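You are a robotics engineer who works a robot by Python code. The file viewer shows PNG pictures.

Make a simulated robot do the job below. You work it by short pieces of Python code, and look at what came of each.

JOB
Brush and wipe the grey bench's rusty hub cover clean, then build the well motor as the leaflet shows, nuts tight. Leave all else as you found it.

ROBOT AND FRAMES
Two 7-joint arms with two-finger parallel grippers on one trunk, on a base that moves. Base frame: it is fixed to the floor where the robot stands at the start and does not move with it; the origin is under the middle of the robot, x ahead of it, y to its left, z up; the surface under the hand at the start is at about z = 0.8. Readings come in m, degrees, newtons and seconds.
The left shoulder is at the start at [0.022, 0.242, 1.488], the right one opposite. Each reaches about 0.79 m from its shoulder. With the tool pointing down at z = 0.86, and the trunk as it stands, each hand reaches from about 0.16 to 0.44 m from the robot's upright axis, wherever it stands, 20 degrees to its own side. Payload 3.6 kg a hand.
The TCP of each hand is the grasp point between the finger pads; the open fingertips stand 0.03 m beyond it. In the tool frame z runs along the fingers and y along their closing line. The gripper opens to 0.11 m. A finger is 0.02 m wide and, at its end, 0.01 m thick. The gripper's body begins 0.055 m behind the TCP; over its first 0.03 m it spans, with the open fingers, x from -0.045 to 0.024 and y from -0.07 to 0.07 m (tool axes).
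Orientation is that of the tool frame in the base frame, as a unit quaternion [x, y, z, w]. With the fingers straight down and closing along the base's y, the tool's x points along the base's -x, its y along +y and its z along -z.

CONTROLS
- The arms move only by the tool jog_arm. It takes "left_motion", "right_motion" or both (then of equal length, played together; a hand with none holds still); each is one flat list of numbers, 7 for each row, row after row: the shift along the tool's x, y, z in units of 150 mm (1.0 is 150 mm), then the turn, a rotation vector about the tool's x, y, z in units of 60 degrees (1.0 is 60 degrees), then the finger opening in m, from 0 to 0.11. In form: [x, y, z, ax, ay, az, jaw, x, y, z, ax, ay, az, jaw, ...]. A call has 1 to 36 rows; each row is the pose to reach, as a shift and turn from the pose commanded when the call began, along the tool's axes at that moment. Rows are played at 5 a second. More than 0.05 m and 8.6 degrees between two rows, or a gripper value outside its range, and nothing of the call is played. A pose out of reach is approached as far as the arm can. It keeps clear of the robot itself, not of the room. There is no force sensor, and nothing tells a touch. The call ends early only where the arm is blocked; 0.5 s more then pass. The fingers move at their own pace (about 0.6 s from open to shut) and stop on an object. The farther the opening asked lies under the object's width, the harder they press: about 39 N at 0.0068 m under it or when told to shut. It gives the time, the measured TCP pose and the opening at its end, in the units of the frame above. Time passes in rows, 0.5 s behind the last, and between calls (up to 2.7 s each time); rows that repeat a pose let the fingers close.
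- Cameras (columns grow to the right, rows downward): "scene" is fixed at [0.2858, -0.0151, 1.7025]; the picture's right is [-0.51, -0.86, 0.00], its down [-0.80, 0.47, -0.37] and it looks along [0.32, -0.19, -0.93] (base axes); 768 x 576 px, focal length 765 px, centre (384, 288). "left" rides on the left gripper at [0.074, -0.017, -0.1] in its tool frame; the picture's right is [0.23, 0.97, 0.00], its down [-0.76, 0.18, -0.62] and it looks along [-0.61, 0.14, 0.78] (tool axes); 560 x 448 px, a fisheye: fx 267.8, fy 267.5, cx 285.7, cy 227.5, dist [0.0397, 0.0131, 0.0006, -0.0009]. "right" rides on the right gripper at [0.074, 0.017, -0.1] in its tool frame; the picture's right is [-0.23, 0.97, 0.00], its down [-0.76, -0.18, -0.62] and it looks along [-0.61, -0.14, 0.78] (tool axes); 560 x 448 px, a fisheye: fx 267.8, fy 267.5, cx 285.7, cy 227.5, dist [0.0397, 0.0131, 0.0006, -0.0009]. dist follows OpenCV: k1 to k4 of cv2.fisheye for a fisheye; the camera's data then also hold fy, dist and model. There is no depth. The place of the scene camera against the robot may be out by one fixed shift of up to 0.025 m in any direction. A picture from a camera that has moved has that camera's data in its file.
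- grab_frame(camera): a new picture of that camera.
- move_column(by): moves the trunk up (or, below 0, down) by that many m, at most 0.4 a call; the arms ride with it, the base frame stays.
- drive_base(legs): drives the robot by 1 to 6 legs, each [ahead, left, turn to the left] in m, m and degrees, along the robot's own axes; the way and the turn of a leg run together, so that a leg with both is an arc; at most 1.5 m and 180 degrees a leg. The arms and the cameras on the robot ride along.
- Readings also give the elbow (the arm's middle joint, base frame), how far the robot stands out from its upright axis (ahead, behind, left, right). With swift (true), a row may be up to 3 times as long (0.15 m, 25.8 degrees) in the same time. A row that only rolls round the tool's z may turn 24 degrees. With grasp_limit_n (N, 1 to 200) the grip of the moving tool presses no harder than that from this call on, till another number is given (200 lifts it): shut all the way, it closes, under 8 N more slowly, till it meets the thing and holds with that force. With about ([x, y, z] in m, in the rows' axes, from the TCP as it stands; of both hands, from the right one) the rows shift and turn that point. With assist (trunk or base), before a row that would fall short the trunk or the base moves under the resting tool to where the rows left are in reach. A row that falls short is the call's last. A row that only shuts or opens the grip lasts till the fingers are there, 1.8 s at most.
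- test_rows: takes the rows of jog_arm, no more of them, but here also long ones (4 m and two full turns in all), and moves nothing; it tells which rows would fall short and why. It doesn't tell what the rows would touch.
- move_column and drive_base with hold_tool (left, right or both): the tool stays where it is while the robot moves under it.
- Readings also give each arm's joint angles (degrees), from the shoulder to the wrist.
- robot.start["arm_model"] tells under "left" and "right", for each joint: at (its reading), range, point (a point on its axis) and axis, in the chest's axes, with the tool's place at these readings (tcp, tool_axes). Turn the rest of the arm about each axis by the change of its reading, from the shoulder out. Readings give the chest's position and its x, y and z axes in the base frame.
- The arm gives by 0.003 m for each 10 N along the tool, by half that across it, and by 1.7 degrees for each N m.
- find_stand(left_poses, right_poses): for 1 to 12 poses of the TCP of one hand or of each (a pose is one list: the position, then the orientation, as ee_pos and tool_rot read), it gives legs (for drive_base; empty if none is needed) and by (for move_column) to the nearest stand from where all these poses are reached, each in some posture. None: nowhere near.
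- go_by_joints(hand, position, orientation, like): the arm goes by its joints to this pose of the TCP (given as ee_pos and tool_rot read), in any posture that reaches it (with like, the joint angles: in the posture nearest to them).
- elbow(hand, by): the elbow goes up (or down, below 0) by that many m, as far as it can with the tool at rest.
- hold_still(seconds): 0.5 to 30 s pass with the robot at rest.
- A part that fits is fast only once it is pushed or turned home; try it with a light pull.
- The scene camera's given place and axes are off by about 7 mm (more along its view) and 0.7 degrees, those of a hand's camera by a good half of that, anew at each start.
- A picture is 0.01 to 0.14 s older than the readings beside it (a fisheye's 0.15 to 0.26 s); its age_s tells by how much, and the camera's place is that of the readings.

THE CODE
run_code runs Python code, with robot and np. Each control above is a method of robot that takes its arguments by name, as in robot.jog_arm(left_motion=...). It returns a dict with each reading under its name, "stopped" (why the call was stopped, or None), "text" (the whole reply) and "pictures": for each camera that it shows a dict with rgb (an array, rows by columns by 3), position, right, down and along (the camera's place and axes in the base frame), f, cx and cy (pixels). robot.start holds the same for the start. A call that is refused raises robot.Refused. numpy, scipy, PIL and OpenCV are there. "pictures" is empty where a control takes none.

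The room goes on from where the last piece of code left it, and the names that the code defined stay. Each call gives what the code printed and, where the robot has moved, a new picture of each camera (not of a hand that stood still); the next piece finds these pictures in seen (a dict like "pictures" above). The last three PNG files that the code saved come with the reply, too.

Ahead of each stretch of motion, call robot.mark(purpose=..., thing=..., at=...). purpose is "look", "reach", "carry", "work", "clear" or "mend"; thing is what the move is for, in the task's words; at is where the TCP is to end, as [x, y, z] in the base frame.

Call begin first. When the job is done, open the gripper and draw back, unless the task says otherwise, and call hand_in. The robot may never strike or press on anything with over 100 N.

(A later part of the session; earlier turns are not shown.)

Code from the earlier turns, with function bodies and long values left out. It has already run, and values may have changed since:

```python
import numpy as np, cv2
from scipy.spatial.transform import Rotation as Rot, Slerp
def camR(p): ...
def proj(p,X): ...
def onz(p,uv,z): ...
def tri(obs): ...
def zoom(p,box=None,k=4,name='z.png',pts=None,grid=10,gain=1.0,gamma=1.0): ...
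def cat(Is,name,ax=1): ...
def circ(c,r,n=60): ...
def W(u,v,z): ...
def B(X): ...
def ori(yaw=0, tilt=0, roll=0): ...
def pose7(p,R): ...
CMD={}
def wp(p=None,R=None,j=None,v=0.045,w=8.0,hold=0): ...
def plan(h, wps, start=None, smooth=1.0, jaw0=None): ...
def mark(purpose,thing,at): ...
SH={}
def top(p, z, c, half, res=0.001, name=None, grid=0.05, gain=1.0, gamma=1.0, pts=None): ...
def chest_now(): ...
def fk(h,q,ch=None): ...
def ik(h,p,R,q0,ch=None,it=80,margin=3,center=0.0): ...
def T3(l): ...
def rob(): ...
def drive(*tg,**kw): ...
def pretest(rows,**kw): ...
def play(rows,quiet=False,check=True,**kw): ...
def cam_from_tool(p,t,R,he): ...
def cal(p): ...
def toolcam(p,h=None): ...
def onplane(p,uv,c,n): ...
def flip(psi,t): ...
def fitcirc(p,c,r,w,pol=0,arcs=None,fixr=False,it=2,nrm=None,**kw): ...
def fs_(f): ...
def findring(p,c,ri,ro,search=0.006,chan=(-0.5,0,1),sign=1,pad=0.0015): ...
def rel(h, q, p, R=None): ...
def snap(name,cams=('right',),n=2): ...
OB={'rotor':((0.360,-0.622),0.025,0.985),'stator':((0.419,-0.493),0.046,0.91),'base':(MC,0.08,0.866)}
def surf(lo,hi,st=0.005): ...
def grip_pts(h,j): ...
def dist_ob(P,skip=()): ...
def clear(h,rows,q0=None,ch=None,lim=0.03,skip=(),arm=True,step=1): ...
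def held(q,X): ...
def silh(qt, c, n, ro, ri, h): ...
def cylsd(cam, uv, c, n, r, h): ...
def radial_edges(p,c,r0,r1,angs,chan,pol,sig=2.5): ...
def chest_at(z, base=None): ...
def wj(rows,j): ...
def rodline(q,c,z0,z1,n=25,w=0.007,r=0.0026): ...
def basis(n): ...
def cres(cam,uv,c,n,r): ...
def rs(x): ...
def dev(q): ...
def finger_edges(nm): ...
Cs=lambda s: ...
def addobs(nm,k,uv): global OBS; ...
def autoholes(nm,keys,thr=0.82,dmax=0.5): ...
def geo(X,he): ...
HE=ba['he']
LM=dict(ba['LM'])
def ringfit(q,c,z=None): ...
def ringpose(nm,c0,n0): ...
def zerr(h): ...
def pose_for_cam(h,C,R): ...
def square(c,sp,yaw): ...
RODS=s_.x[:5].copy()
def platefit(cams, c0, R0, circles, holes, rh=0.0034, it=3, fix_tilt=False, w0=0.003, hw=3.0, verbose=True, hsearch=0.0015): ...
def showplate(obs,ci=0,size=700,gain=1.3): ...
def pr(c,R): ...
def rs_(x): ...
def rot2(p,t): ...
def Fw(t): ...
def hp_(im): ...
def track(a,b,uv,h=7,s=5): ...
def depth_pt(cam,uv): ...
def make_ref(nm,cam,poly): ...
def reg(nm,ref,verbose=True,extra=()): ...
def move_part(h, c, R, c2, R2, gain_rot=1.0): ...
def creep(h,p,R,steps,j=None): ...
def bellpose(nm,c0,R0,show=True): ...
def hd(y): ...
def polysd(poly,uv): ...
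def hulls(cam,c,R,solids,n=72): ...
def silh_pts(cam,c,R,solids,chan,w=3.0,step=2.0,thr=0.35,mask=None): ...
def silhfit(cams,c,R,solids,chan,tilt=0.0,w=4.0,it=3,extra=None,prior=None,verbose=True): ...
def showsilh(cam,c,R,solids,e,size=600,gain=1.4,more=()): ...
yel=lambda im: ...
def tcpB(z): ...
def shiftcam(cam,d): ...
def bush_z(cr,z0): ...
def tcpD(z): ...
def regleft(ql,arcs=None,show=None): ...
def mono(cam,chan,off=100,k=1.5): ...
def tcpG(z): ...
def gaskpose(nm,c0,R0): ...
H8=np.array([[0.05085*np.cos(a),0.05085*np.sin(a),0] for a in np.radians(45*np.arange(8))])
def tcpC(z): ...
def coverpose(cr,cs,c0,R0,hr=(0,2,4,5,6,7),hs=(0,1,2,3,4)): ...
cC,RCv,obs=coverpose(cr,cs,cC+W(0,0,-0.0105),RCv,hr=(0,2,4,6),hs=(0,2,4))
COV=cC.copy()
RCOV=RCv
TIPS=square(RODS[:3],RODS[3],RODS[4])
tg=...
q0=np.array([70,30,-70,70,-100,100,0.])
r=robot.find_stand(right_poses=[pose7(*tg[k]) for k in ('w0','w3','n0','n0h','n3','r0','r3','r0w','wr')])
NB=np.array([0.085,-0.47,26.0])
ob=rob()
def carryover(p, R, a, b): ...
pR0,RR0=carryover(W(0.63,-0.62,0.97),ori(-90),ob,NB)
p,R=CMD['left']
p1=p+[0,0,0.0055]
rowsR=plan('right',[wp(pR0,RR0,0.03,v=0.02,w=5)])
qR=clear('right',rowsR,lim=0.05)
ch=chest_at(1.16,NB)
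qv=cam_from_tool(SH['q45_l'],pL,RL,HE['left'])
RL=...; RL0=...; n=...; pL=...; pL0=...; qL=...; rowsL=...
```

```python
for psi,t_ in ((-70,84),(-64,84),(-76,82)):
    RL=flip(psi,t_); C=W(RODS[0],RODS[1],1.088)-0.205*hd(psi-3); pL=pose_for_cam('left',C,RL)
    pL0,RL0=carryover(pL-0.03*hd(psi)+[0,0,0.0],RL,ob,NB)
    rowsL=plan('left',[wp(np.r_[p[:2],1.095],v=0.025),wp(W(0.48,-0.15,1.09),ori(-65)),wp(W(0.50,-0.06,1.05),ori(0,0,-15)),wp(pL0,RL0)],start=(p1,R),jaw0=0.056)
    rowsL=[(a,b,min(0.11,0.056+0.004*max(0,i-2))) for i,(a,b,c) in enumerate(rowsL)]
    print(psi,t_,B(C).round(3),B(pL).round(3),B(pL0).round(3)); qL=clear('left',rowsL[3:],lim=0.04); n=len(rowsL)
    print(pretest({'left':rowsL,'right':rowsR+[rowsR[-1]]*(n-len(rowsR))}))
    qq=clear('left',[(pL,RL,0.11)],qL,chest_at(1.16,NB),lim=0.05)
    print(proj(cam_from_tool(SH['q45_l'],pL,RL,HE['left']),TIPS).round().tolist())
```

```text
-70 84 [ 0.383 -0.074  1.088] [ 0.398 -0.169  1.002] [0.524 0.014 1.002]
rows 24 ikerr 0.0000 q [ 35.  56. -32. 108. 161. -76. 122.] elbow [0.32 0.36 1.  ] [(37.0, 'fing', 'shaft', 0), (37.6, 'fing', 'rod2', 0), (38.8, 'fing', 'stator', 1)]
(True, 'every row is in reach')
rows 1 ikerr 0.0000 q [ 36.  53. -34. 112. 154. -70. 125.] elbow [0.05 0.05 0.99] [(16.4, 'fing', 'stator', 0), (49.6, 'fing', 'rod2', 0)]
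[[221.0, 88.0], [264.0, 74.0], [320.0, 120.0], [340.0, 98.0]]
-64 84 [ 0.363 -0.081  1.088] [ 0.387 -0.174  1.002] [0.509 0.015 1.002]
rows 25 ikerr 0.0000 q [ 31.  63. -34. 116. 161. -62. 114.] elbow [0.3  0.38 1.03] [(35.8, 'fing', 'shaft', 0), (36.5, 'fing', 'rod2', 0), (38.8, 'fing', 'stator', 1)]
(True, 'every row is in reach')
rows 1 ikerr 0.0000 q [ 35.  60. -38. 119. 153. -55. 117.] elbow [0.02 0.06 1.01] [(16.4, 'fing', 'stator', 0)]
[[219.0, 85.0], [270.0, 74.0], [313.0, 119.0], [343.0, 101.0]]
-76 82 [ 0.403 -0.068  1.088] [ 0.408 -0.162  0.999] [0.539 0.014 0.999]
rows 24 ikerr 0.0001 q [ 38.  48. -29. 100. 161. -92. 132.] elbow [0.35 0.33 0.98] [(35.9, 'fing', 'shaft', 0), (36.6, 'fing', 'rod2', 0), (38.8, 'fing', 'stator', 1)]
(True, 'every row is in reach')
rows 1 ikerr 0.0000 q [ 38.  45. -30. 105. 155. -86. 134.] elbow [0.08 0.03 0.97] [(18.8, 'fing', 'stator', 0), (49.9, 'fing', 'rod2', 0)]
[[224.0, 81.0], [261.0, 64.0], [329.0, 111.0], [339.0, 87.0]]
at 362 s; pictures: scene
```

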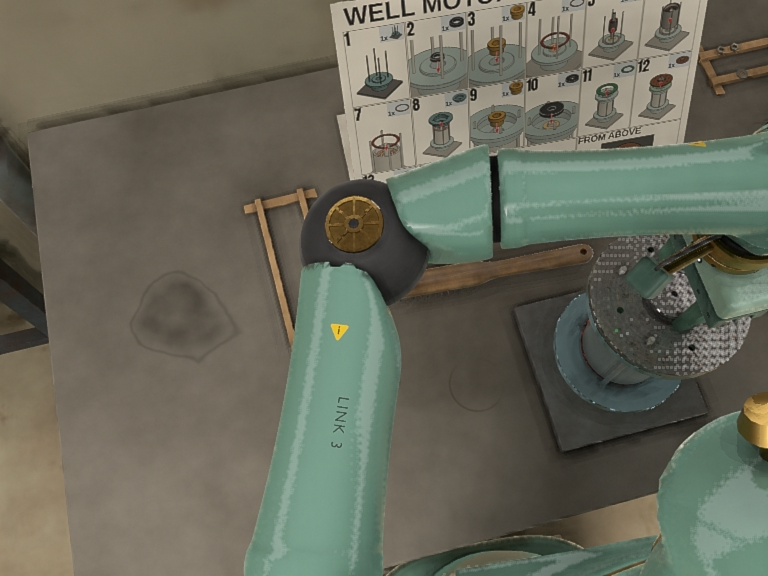

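```python
psi=-66; RL=flip(psi,82); C=W(RODS[0],RODS[1],1.09)-0.205*hd(psi-3); pL=pose_for_cam('left',C,RL); obsL=(pL,RL)
pL0,RL0=carryover(pL-0.045*hd(psi),RL,ob,NB)
rowsL=plan('left',[wp(np.r_[p[:2],1.095],v=0.025),wp(W(0.48,-0.15,1.09),ori(-65)),wp(W(0.50,-0.06,1.05),ori(0,0,-15)),wp(pL0,RL0)],start=(p1,R),jaw0=0.056)
rowsL=[(a,b,min(0.11,0.056+0.004*max(0,i-2))) for i,(a,b,c) in enumerate(rowsL)]
mark('clear','hub cover',pL0)
play({'left':[(p+[0,0,0.003],R,0.0),(p1,R,0.0),(p1,R,0.056)]},quiet=True)
play({'left':rowsL,'right':[(CMD['right'][0],CMD['right'][1],0.1)]*3+rowsR})
snap('q46',('left','right','scene'))
zoom(SH['q46_s'],(575,215,765,390),5,'a.png',gain=1.3)
```

```text
left B [0.5158 0.0326 0.999 ] err mm [-0.6 -0.1 -2. ] deg [-0.26 -0.1   0.2 ] jaw 0.1081 J [33.8, 64.9, -35.0, 112.7, 164.1, -67.4, 114.6] elb [0.307 0.386 1.034]
right B [ 0.4751 -0.5218  0.9712] err mm [-2.2 -0.2  1.2] deg [0.25 0.05 0.11] jaw 0.0299 J [66.8, 72.3, -50.7, 116.4, -139.4, 125.6, -68.0] elb [ 0.227 -0.661  1.108]
t 369.0 stopped None base [0.0601, -0.1285, -21.8] chest [0.1151, -0.1547, 1.1607] [-0.275, 0.488]
at 369 s; pictures: scene, right, left, a.png
```

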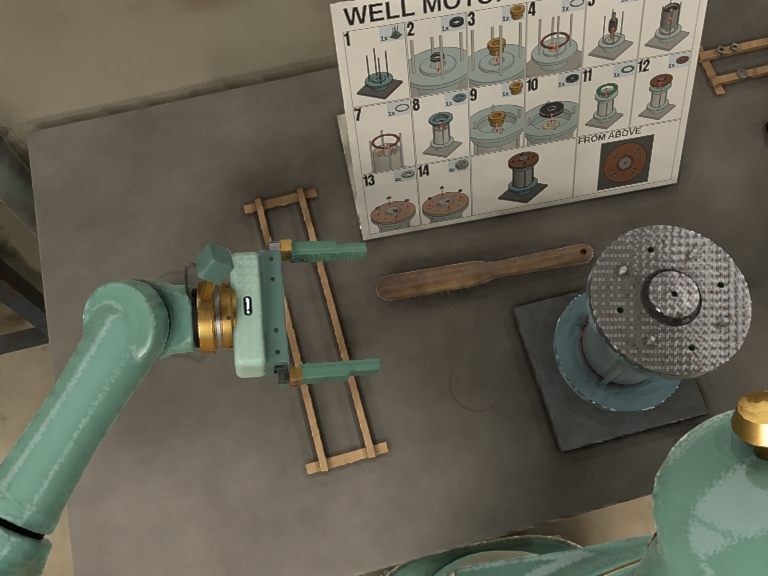

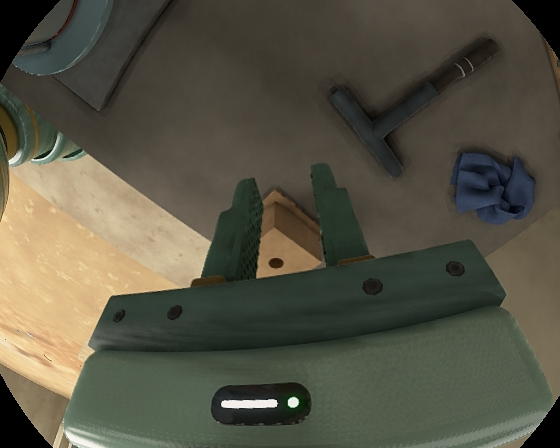

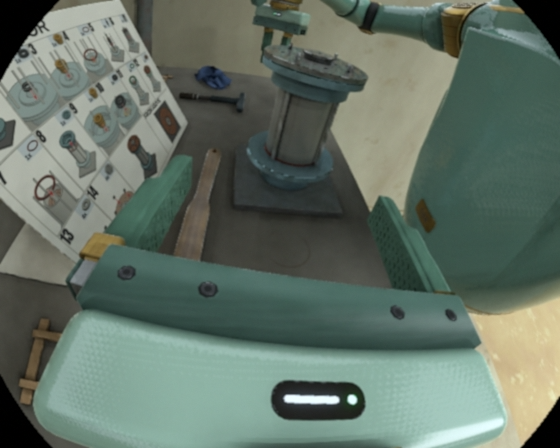

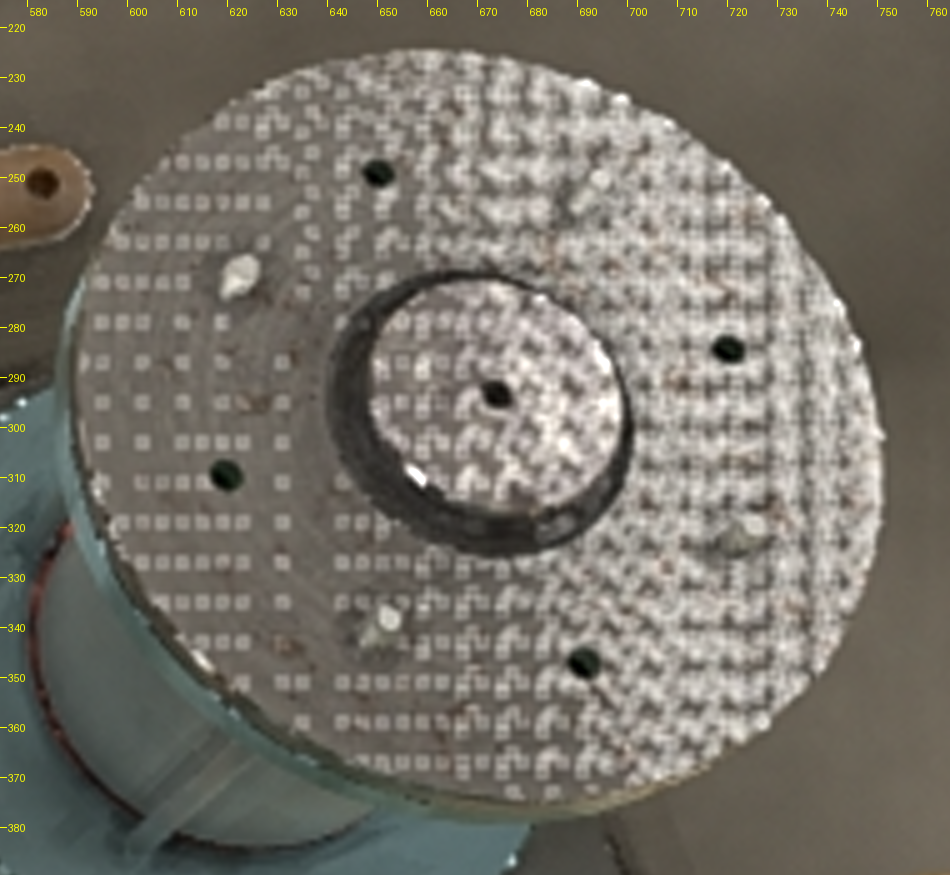

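```python
a=cal('q46_l'); b=cal('q45_r')
X,e=tri([(a,(425,215)),(b,(188,181))]); cp,cR=chest_now(); print(B(X),e,cR.T@(X-cp))
# silhouette of the chest cut with its mid plane
n=cR[:,1]
for cam,pts in ((a,[(458,45),(435,120),(412,185),(405,210),(470,303),(500,312),(540,306)]),(b,[(135,20),(165,110),(195,170),(200,195),(135,281),(110,281),(60,272)])):
    print([ (np.round(B(onplane(cam,np.array(u,float),cp,n))[[0,2]],3)).tolist() for u in pts])
zoom(b,(0,0,280,330),3,'a.png',grid=20); zoom(a,(330,0,560,340),3,'b.png',grid=20)
```

```text
[ 0.2473 -0.1258  0.879 ] [[0.2, -0.1], [0.2, 0.1]] [ 0.1417  0.0008 -0.2612]
[[0.339, 1.109], [0.322, 1.02], [0.301, 0.924], [0.287, 0.879], [-0.123, 0.613], [-0.353, 0.551], [-0.601, 0.584]]
[[0.309, 1.144], [0.283, 1.019], [0.271, 0.899], [0.251, 0.839], [-0.153, 0.542], [-0.247, 0.566], [-0.393, 0.676]]
at 369 s; pictures: a.png, b.png
```

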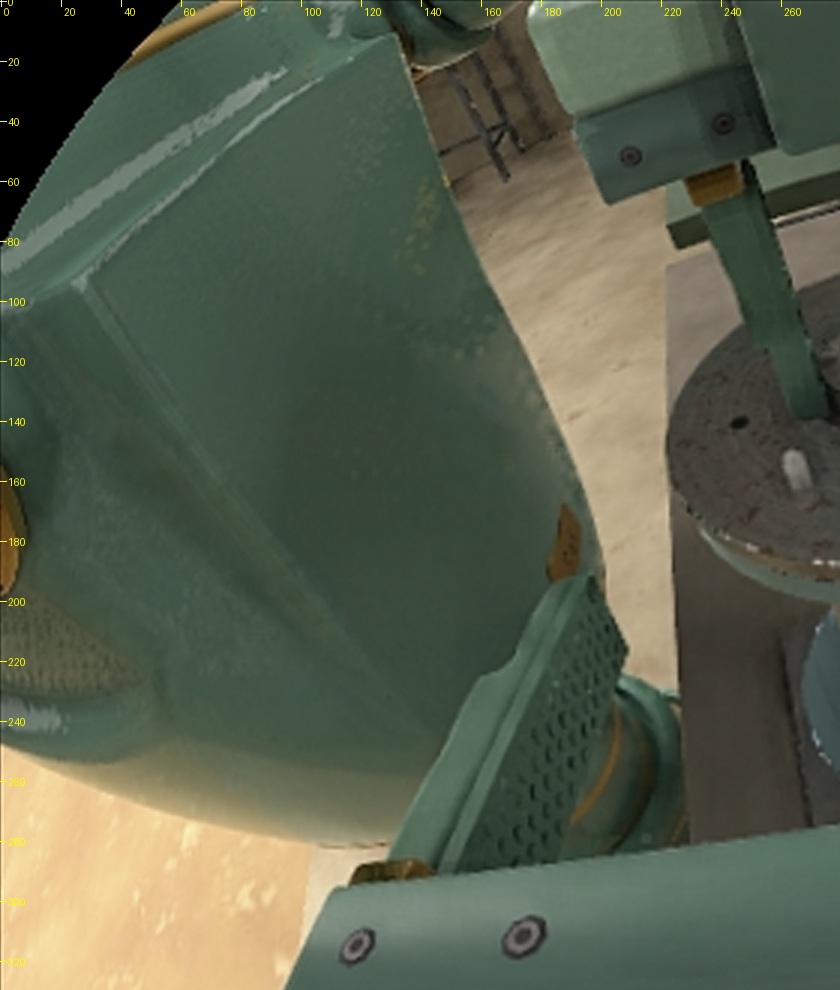

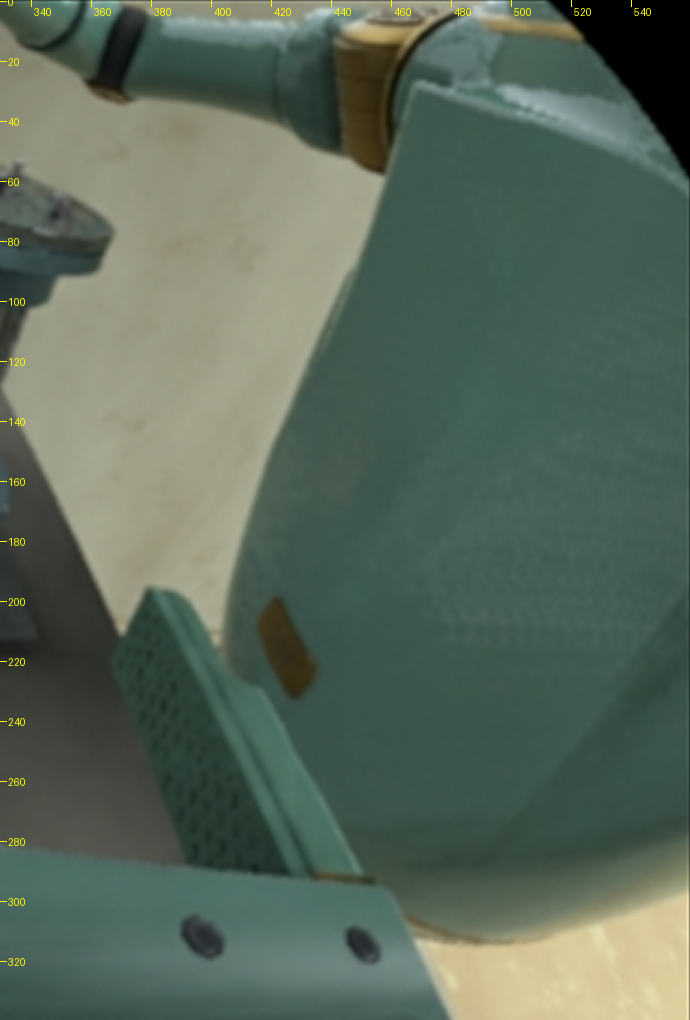

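```python
mark('reach','washers',W(0.63,-0.62,0.97))
r=drive(tuple(NB))
snap('q47',('left','right','scene'))
```

```text
legs [[-0.073, -0.361, 31.8]] robot [ 0.0833 -0.4758 26.1   ]
left B [ 0.3689 -0.1259  0.9983] err mm [0. 0. 0.] deg [0. 0. 0.] jaw 0.1081 J [33.9, 64.8, -35.1, 112.6, 164.1, -67.5, 114.6] elb [0.005 0.061 1.036]
right B [ 0.6277 -0.619   0.9702] err mm [0. 0. 0.] deg [0. 0. 0.] jaw 0.0299 J [66.8, 72.3, -50.7, 116.4, -139.4, 125.6, -68.0] elb [ 0.484 -0.869  1.11 ]
t 372.0 stopped None base [-0.0511, -0.4803, 10.1] chest [0.0109, -0.4653, 1.1603] [-0.274, 0.489]
at 372 s; pictures: scene, right, left
```

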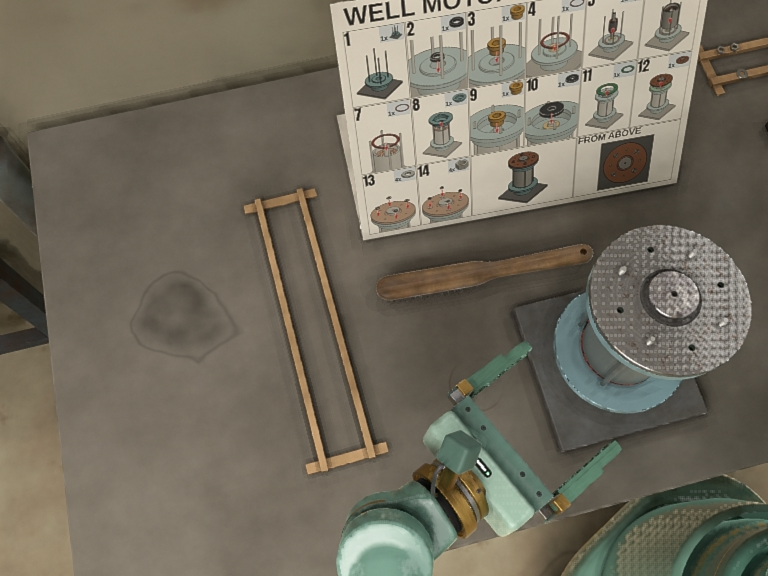

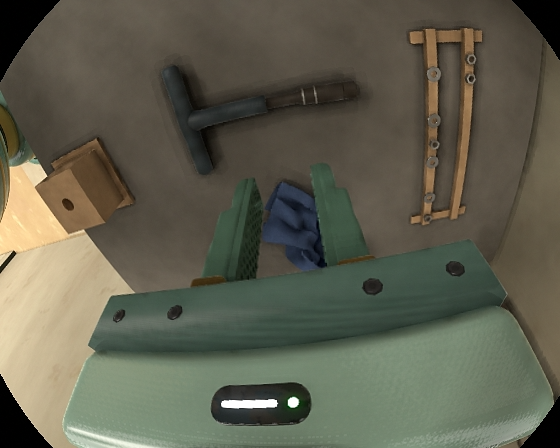

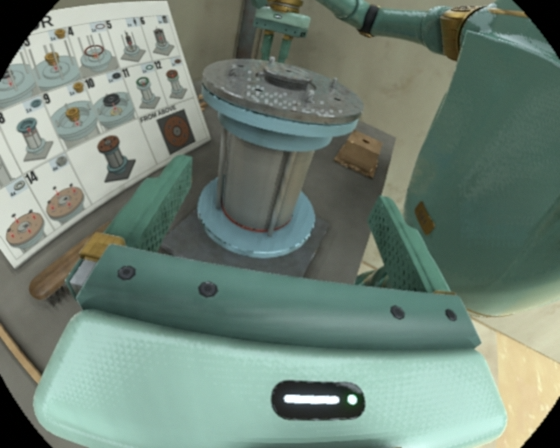

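```python
qr=cal('q47_r'); print(dev(qr))
top(qr,0.814,(0.79,-0.675),(0.06,0.125),0.00016,'a.png',grid=0.02,gain=1.4)
top(qr,0.81,(0.61,-0.6),(0.115,0.085),0.00025,'b.png',grid=0.02,gain=2.0)
w0=B(LM['w0']); hov=W(w0[0],w0[1],0.855)
rowsR=plan('right',[wp(W(0.765,-0.60,0.90),ori(-90),0.024),wp(hov+[0,0,0.016],v=0.025),wp(hov+[0,0,0.003],v=0.012),wp(hov,v=0.003,hold=2)])
rowsL=plan('left',[wp(obsL[0],obsL[1],0.11,v=0.012)])
clear('right',rowsR,lim=0.05); clear('left',rowsL,lim=0.03); print(pretest({'right':rowsR,'left':rowsL+[rowsL[-1]]*(len(rowsR)-len(rowsL))}))
```

```text
[-1.2396 -0.3335  0.5649]
rows 9 ikerr 0.0001 q [  70.   47.  -57.   66. -147.  110.  -86.] elbow [ 0.54 -0.75  1.05] [(25.0, 'fing', 'table', 7), (32.7, 'cam', 'leaflet', 5)]
rows 6 ikerr 0.0001 q [ 36.  58. -36. 116. 152. -62. 122.] elbow [0.03 0.05 1.  ] [(18.8, 'fing', 'stator', 5)]
(True, 'every row is in reach')
at 372 s; pictures: scene, a.png, b.png
```

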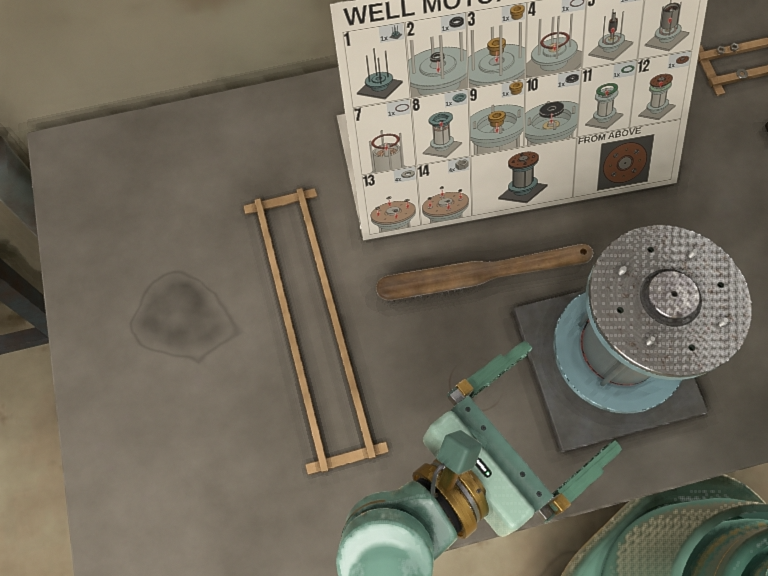

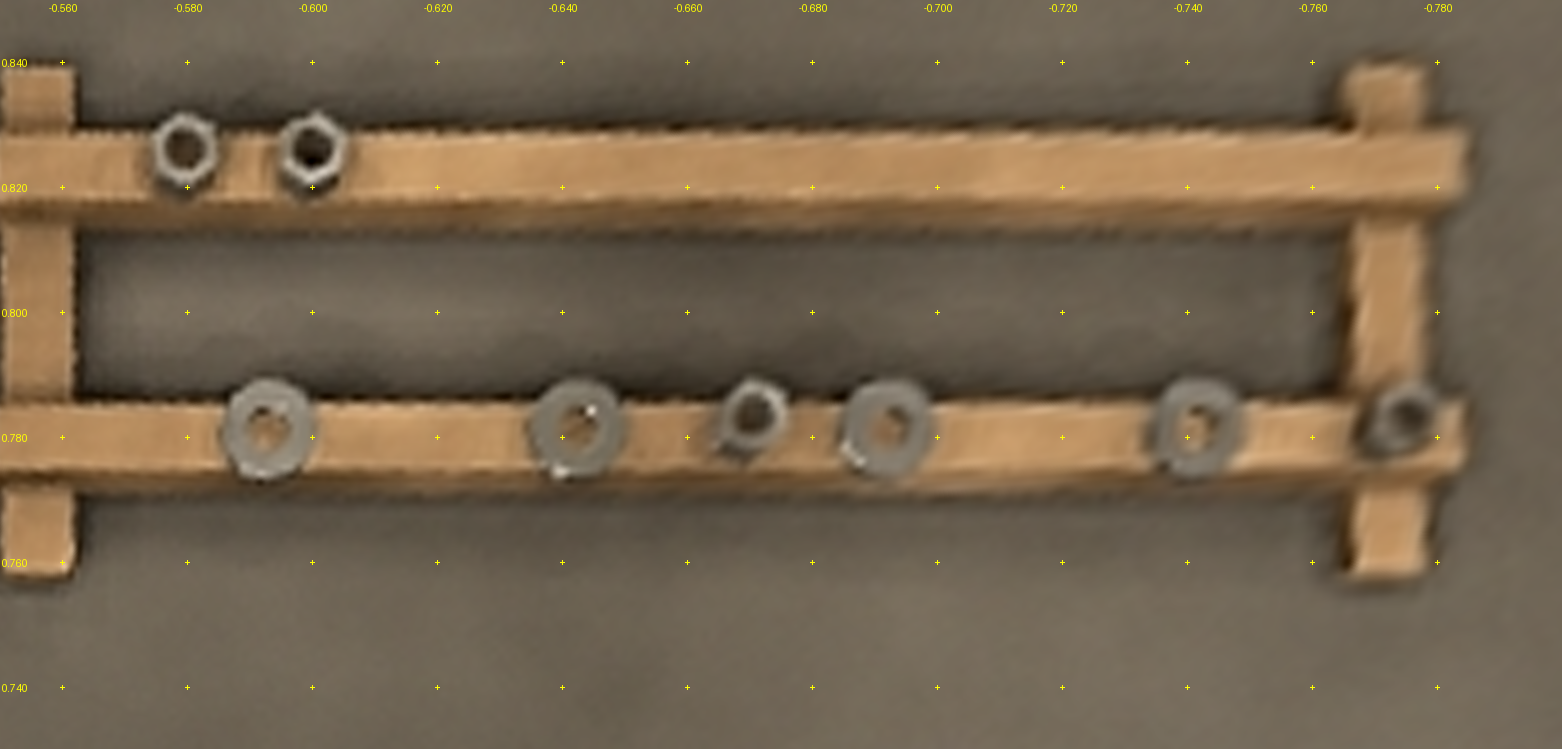

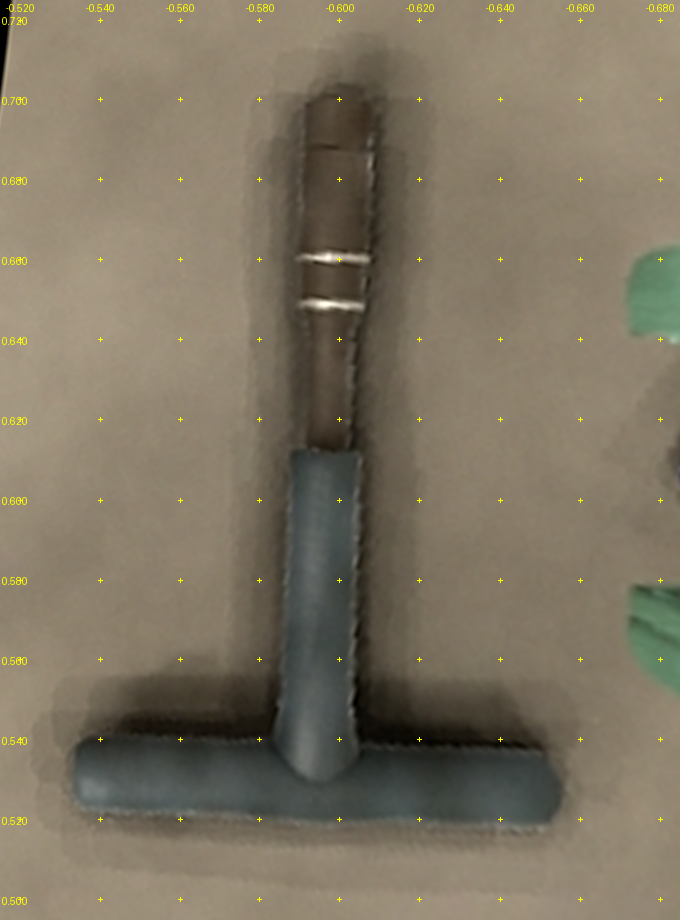

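```python
mark('reach','first washer',W(w0[0],w0[1],0.841))
play({'right':rowsR,'left':rowsL})
snap('q48',('left','right','scene'),n=5)
qr=cal('q48_r'); print(dev(qr))
zoom(qr,(225,110,365,230),7,'a.png',gain=1.4,pts=[proj(qr,circ(LM['w0'],0.008,24))])
ql=cal('q48_l')
zoom(ql,(170,50,390,180),6,'b.png',gain=1.3,pts=[proj(ql,TIPS),proj(ql,COV+RCOV.apply(H8))])
```

```text
right B [ 0.781  -0.5925  0.8537] err mm [-0.6  0.9 -1.3] deg [-0.34  0.12  0.15] jaw 0.0241 J [71.5, 48.0, -61.3, 66.5, -144.4, 108.0, -84.6] elb [ 0.541 -0.755  1.062]
left B [ 0.3893 -0.1704  1.0017] err mm [-0.  -1.   0.7] deg [-0.1  -0.27  0.03] jaw 0.1081 J [35.9, 58.0, -36.3, 116.5, 152.5, -61.3, 121.7] elb [0.029 0.055 1.006]
t 374.0 stopped None base [-0.0511, -0.48, 10.1] chest [0.0111, -0.465, 1.161] [-0.274, 0.489]
[-1.4475  1.3649 -0.226 ]
at 374 s; pictures: scene, right, left, a.png, b.png
```

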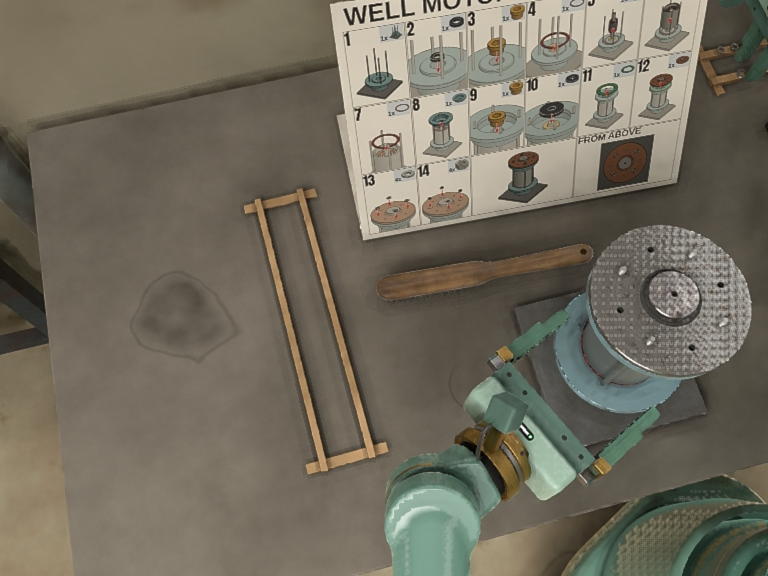

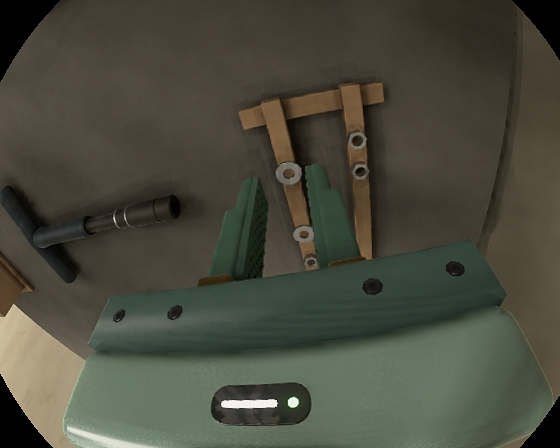

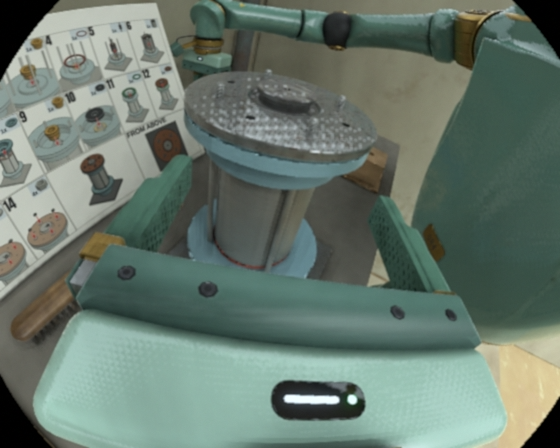

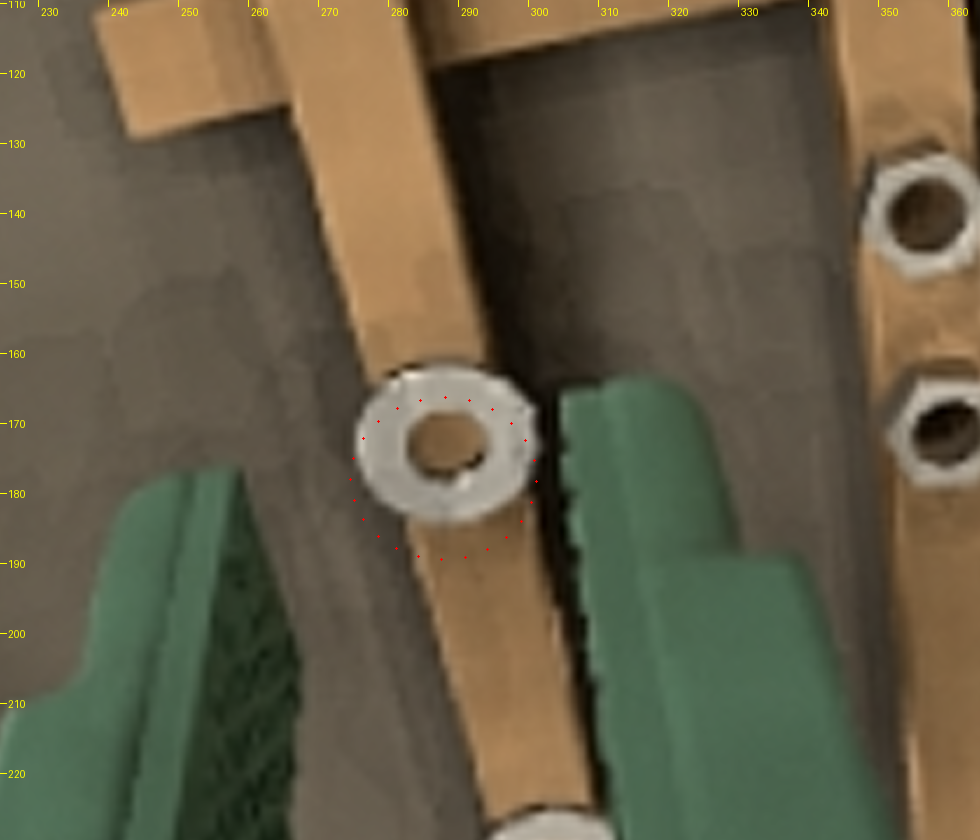

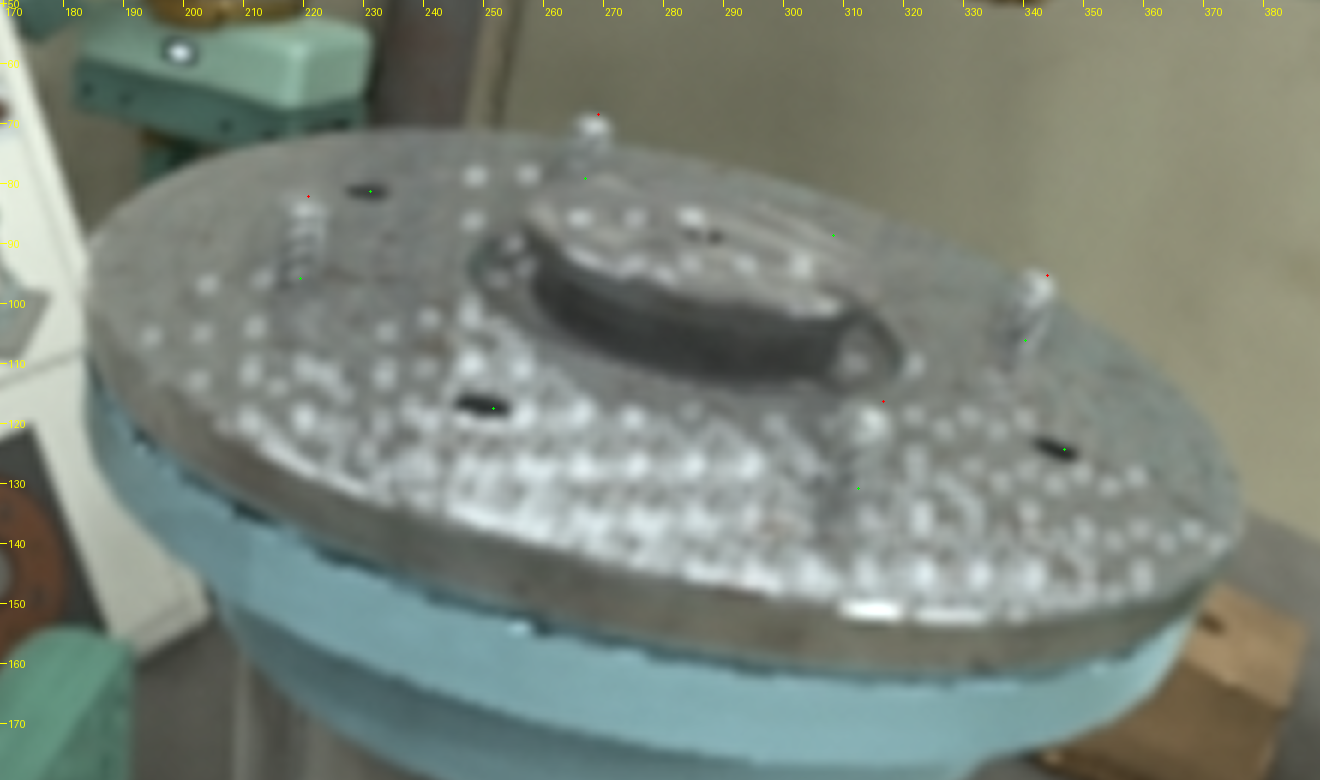

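```python
GREY=[-0.5,0,1.0]
q47=cal('q47_r'); qs=cal('q46_s')
def washer_uv(cam,c,search=0.006):
    uv,sc=findring(cam,c,0.0033,0.008,search,chan=(-0.5,0,1)); return uv,sc
for k in ('w0','w1'):
    obs=[]
    for nm in ('q47_r','q48_r','q46_s'):
        uv,sc=washer_uv(cal(nm),LM[k])
        if uv is not None and sc>0.6: obs.append((cal(nm),uv)); print(k,nm,uv.round(1),round(sc,2),[B(onz(cal(nm),uv,z)).round(4).tolist() for z in (0.810,0.814)])
    print(T3(obs))
print(SH['q48_r'].get('age_s'))
for z in (0.808,0.811,0.814):
    c=onz(qr,washer_uv(qr,LM['w0'])[0],z); f=fitcirc(qr,c,0.008,0.001,-1,chan=[0.0,0.3,0.7]); print(fs_(f))
for nm in SH:
    if nm[0]=='p' and nm[-1]=='r':
        c_=cal(nm); d=np.linalg.norm(LM['w0']-c_['position'])
        if d<0.3 and (camR(c_)@(LM['w0']-c_['position']))[2]>0:
            uv,sc=washer_uv(c_,LM['w0'],0.003)
            if uv is not None and sc>0.7: print(nm,round(d,2),[B(onz(c_,uv,z)).round(4).tolist() for z in (0.810,0.814)],fs_(fitcirc(c_,onz(c_,uv,0.8138),0.008,0.001,-1,chan=[0.0,0.3,0.7])))
```

```text
w0 q47_r [433.5  73.8] 0.88 [[0.7836, -0.5937, 0.81], [0.7814, -0.5929, 0.814]]
w0 q48_r [288.2 173.2] 0.94 [[0.7821, -0.592, 0.81], [0.7825, -0.59, 0.814]]
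w0 q46_s [741.9  72.8] 0.76 [[0.7842, -0.596, 0.81], [0.7818, -0.5931, 0.814]]
(array([ 0.7822, -0.5927,  0.8126]), [[0.0, -0.6], [0.5, 2.8], [-0.9, 0.5]])
w1 q47_r [433.7 120.3] 0.84 [[0.7836, -0.6437, 0.81], [0.7815, -0.6422, 0.814]]
w1 q48_r [303.6 234.1] 0.89 [[0.7821, -0.6425, 0.81], [0.7825, -0.6391, 0.814]]
(array([ 0.7825, -0.6427,  0.8108]), [[-0.5, -0.6], [0.7, 0.9]])
0.22
c [ 781.98 -593.05  808.  ] r 7.97 n 118/120 rms 0.16
c [ 782.28 -591.51  811.  ] r 7.81 n 118/120 rms 0.16
c [ 782.59 -589.99  814.  ] r 7.66 n 118/120 rms 0.16
at 374 s; pictures: none, as the robot has not moved
```

```python
cw=onz(qr,washer_uv(qr,LM['w0'])[0],0.8106); pc=rel('right',qr,cw+[0,0,0.0265]); p,R=CMD['right']; print(B(cw),B(pc-p))
rows=[(p+(pc-p)*[1,1,s],R,0.024) for s in (0.35,0.75,0.95,1.0)]+[(pc,R,0.0)]
play({'right':rows},grasp_limit_n=9)
snap('q49',('right',))
mark('carry','first washer',TIPS[0]+[0,0,0.02])
play({'right':[(pc+[0,0,dz],R,0.0) for dz in (0.003,0.010,0.022,0.035)]})
snap('q50',('right',))
def washer_in_hand(nm,c0=np.array([0,0,0.0265])):
    tc=toolcam(nm); f=fitcirc(tc,c0,0.008,0.002,-1,chan=[0.0,0.3,0.7],arcs=[(-60,60),(120,240)]); f2=fitcirc(tc,f['c'],0.0032,0.0012,1,chan=[0.0,0.3,0.7],n=60); print(nm,(f['c']*1000).round(2),round(f['r']*1000,2),f['n'],(f2['c']*1000).round(2),round(f2['r']*1000,2)); return f,f2,tc
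Is=[]
for nm in ('q49_r','q50_r'):
    f,f2,tc=washer_in_hand(nm); Is.append(zoom(tc,(255,165,320,225),12,None,pts=[f['uv'],f2['uv']],gain=1.3))
cat(Is,'a.png')
```

```text
[ 0.7822 -0.5917  0.8106] [ 0.0021  0.0003 -0.0177]
right B [ 0.7839 -0.5925  0.8369] err mm [ 0.2  0.6 -0.4] deg [-0.27  0.21  0.06] jaw 0.015 J [70.2, 46.6, -61.1, 63.7, -144.0, 105.4, -84.8] elb [ 0.542 -0.748  1.055]
t 376.1 stopped None base [-0.0511, -0.48, 10.1] chest [0.011, -0.4651, 1.161] [-0.274, 0.489]
right B [ 0.7827 -0.5921  0.8721] err mm [-0.9  1.  -0.2] deg [-0.27  0.21 -0.01] jaw 0.015 J [74.2, 48.6, -62.7, 66.8, -143.9, 110.0, -85.5] elb [ 0.547 -0.754  1.073]
t 377.3 stopped None base [-0.0511, -0.48, 10.1] chest [0.011, -0.465, 1.161] [-0.274, 0.489]
q49_r [-0.06  0.16 26.5 ] 7.92 59 [-0.11  0.22 26.5 ] 3.59
q50_r [ 0.16 -0.23 26.5 ] 7.97 41 [-0.1   0.38 26.5 ] 3.76
at 377 s; pictures: scene, right, a.png
```

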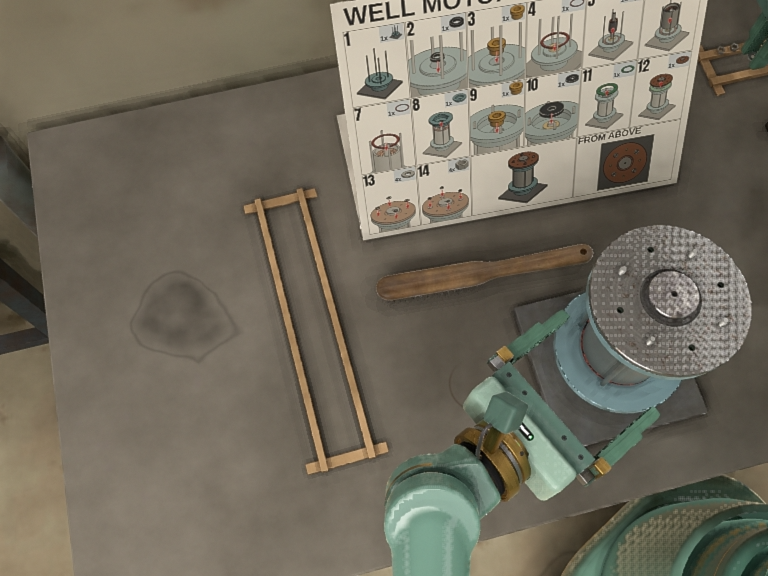

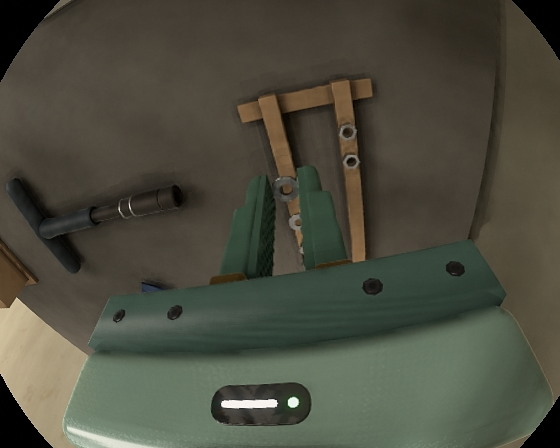

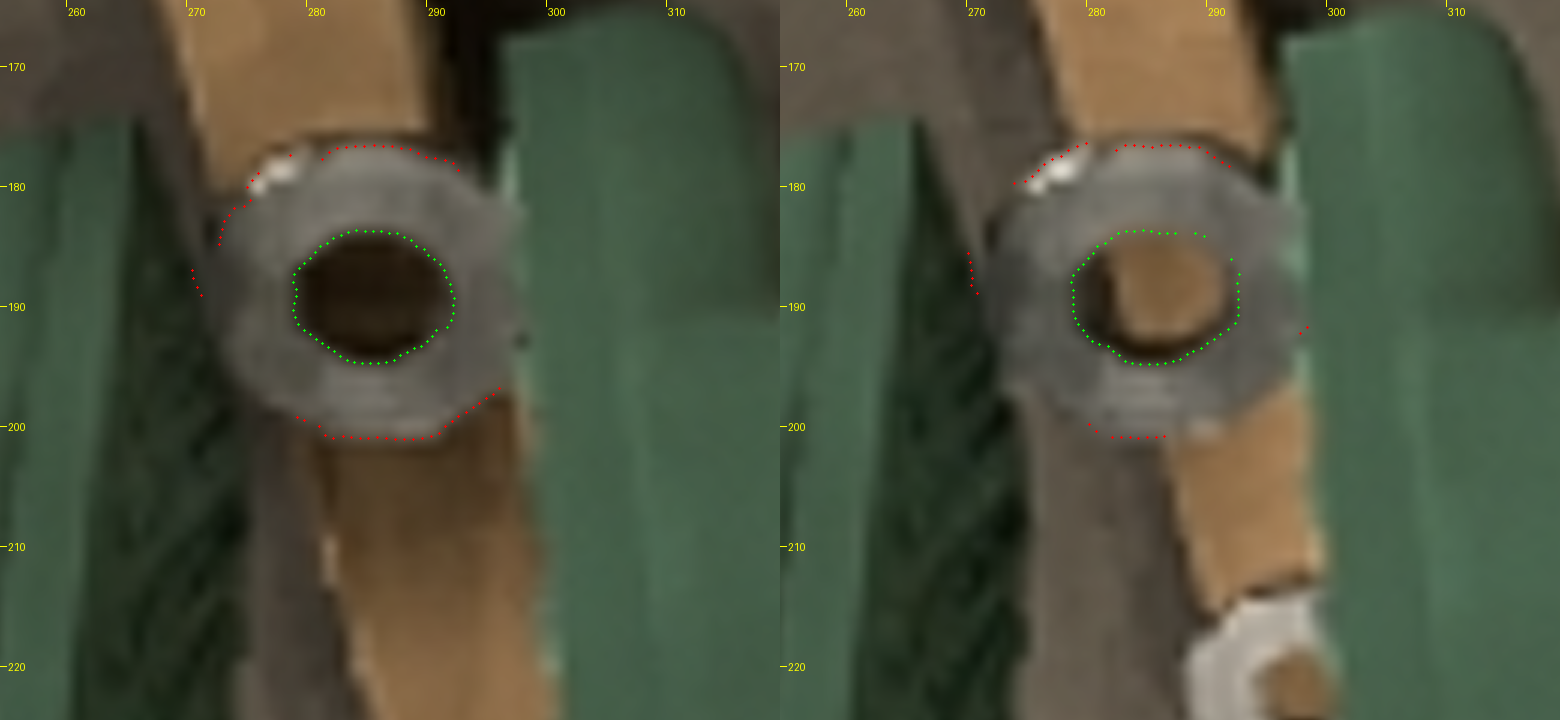

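```python
CL=cal('q48_l')['position']
def viewyaw(i): d=B(TIPS[i]-CL); return float(np.degrees(np.arctan2(d[1],d[0])))
print([round(viewyaw(i)) for i in range(4)])
def to_rod(i,ct,ztop,yaw=None,off=(0,0),via=True):
    R=ori(viewyaw(i) if yaw is None else yaw); t=np.r_[TIPS[i][:2],ztop]+W(off[0],off[1],0)-R.apply(ct); b=B(t)
    Rm=Slerp([0,1],Rot.concatenate([CMD['right'][1],R]))
    w=[wp(W(0.665,min(-0.57,B(CMD['right'][0])[1]+0.04),0.985),Rm(0.25)),wp(W(b[0]+0.045,b[1]-0.09,1.09),Rm(0.9))] if via else []
    return plan('right',w+[wp(t+W(0.006,-0.012,0.018),R,v=0.035),wp(t+[0,0,0.009],v=0.014),wp(t+[0,0,0.002],v=0.007),wp(t,v=0.002,hold=2)])
ctW=np.array([-0.0001,0.0002,0.0265])
rows=to_rod(1,ctW,1.038)
clear('right',wj(rows,0.015),lim=0.04); print(pretest({'right':rows}))
play({'right':rows})
snap('q51',('left','right','scene'))
qr=cal('q51_r'); ql=cal('q51_l'); print(dev(qr))
zoom(qr,(170,40,400,260),4,'a.png',gain=1.3,pts=[proj(qr,TIPS),proj(qr,COV+RCOV.apply(H8))])
zoom(ql,(235,35,305,100),12,'b.png',gain=1.3,pts=[proj(ql,TIPS)])
```

```text
[-55, -64, -77, -81]
rows 17 ikerr 0.0001 q [  96.   14.  -68.  103. -146.  145.  -59.] elbow [ 0.56 -0.56  1.15] [(5.4, 'fing', 'rod1', 15), (9.9, 'fing', 'shaft', 15), (12.5, 'fing', 'stator', 15), (21.6, 'cam', 'leaflet', 2)]
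(True, 'every row is in reach')
right B [ 0.4778 -0.305   1.0642] err mm [-0.6  0.5 -0.3] deg [-0.05 -0.1  -0.24] jaw 0.015 J [100.1, 15.4, -72.9, 102.6, -136.8, 135.9, -52.4] elb [ 0.562 -0.569  1.17 ]
t 380.9 stopped None base [-0.0511, -0.48, 10.1] chest [0.0114, -0.4659, 1.1626] [-0.274, 0.489]
[ 0.0223  0.2133 -1.6914]
at 381 s; pictures: scene, right, a.png, b.png
```

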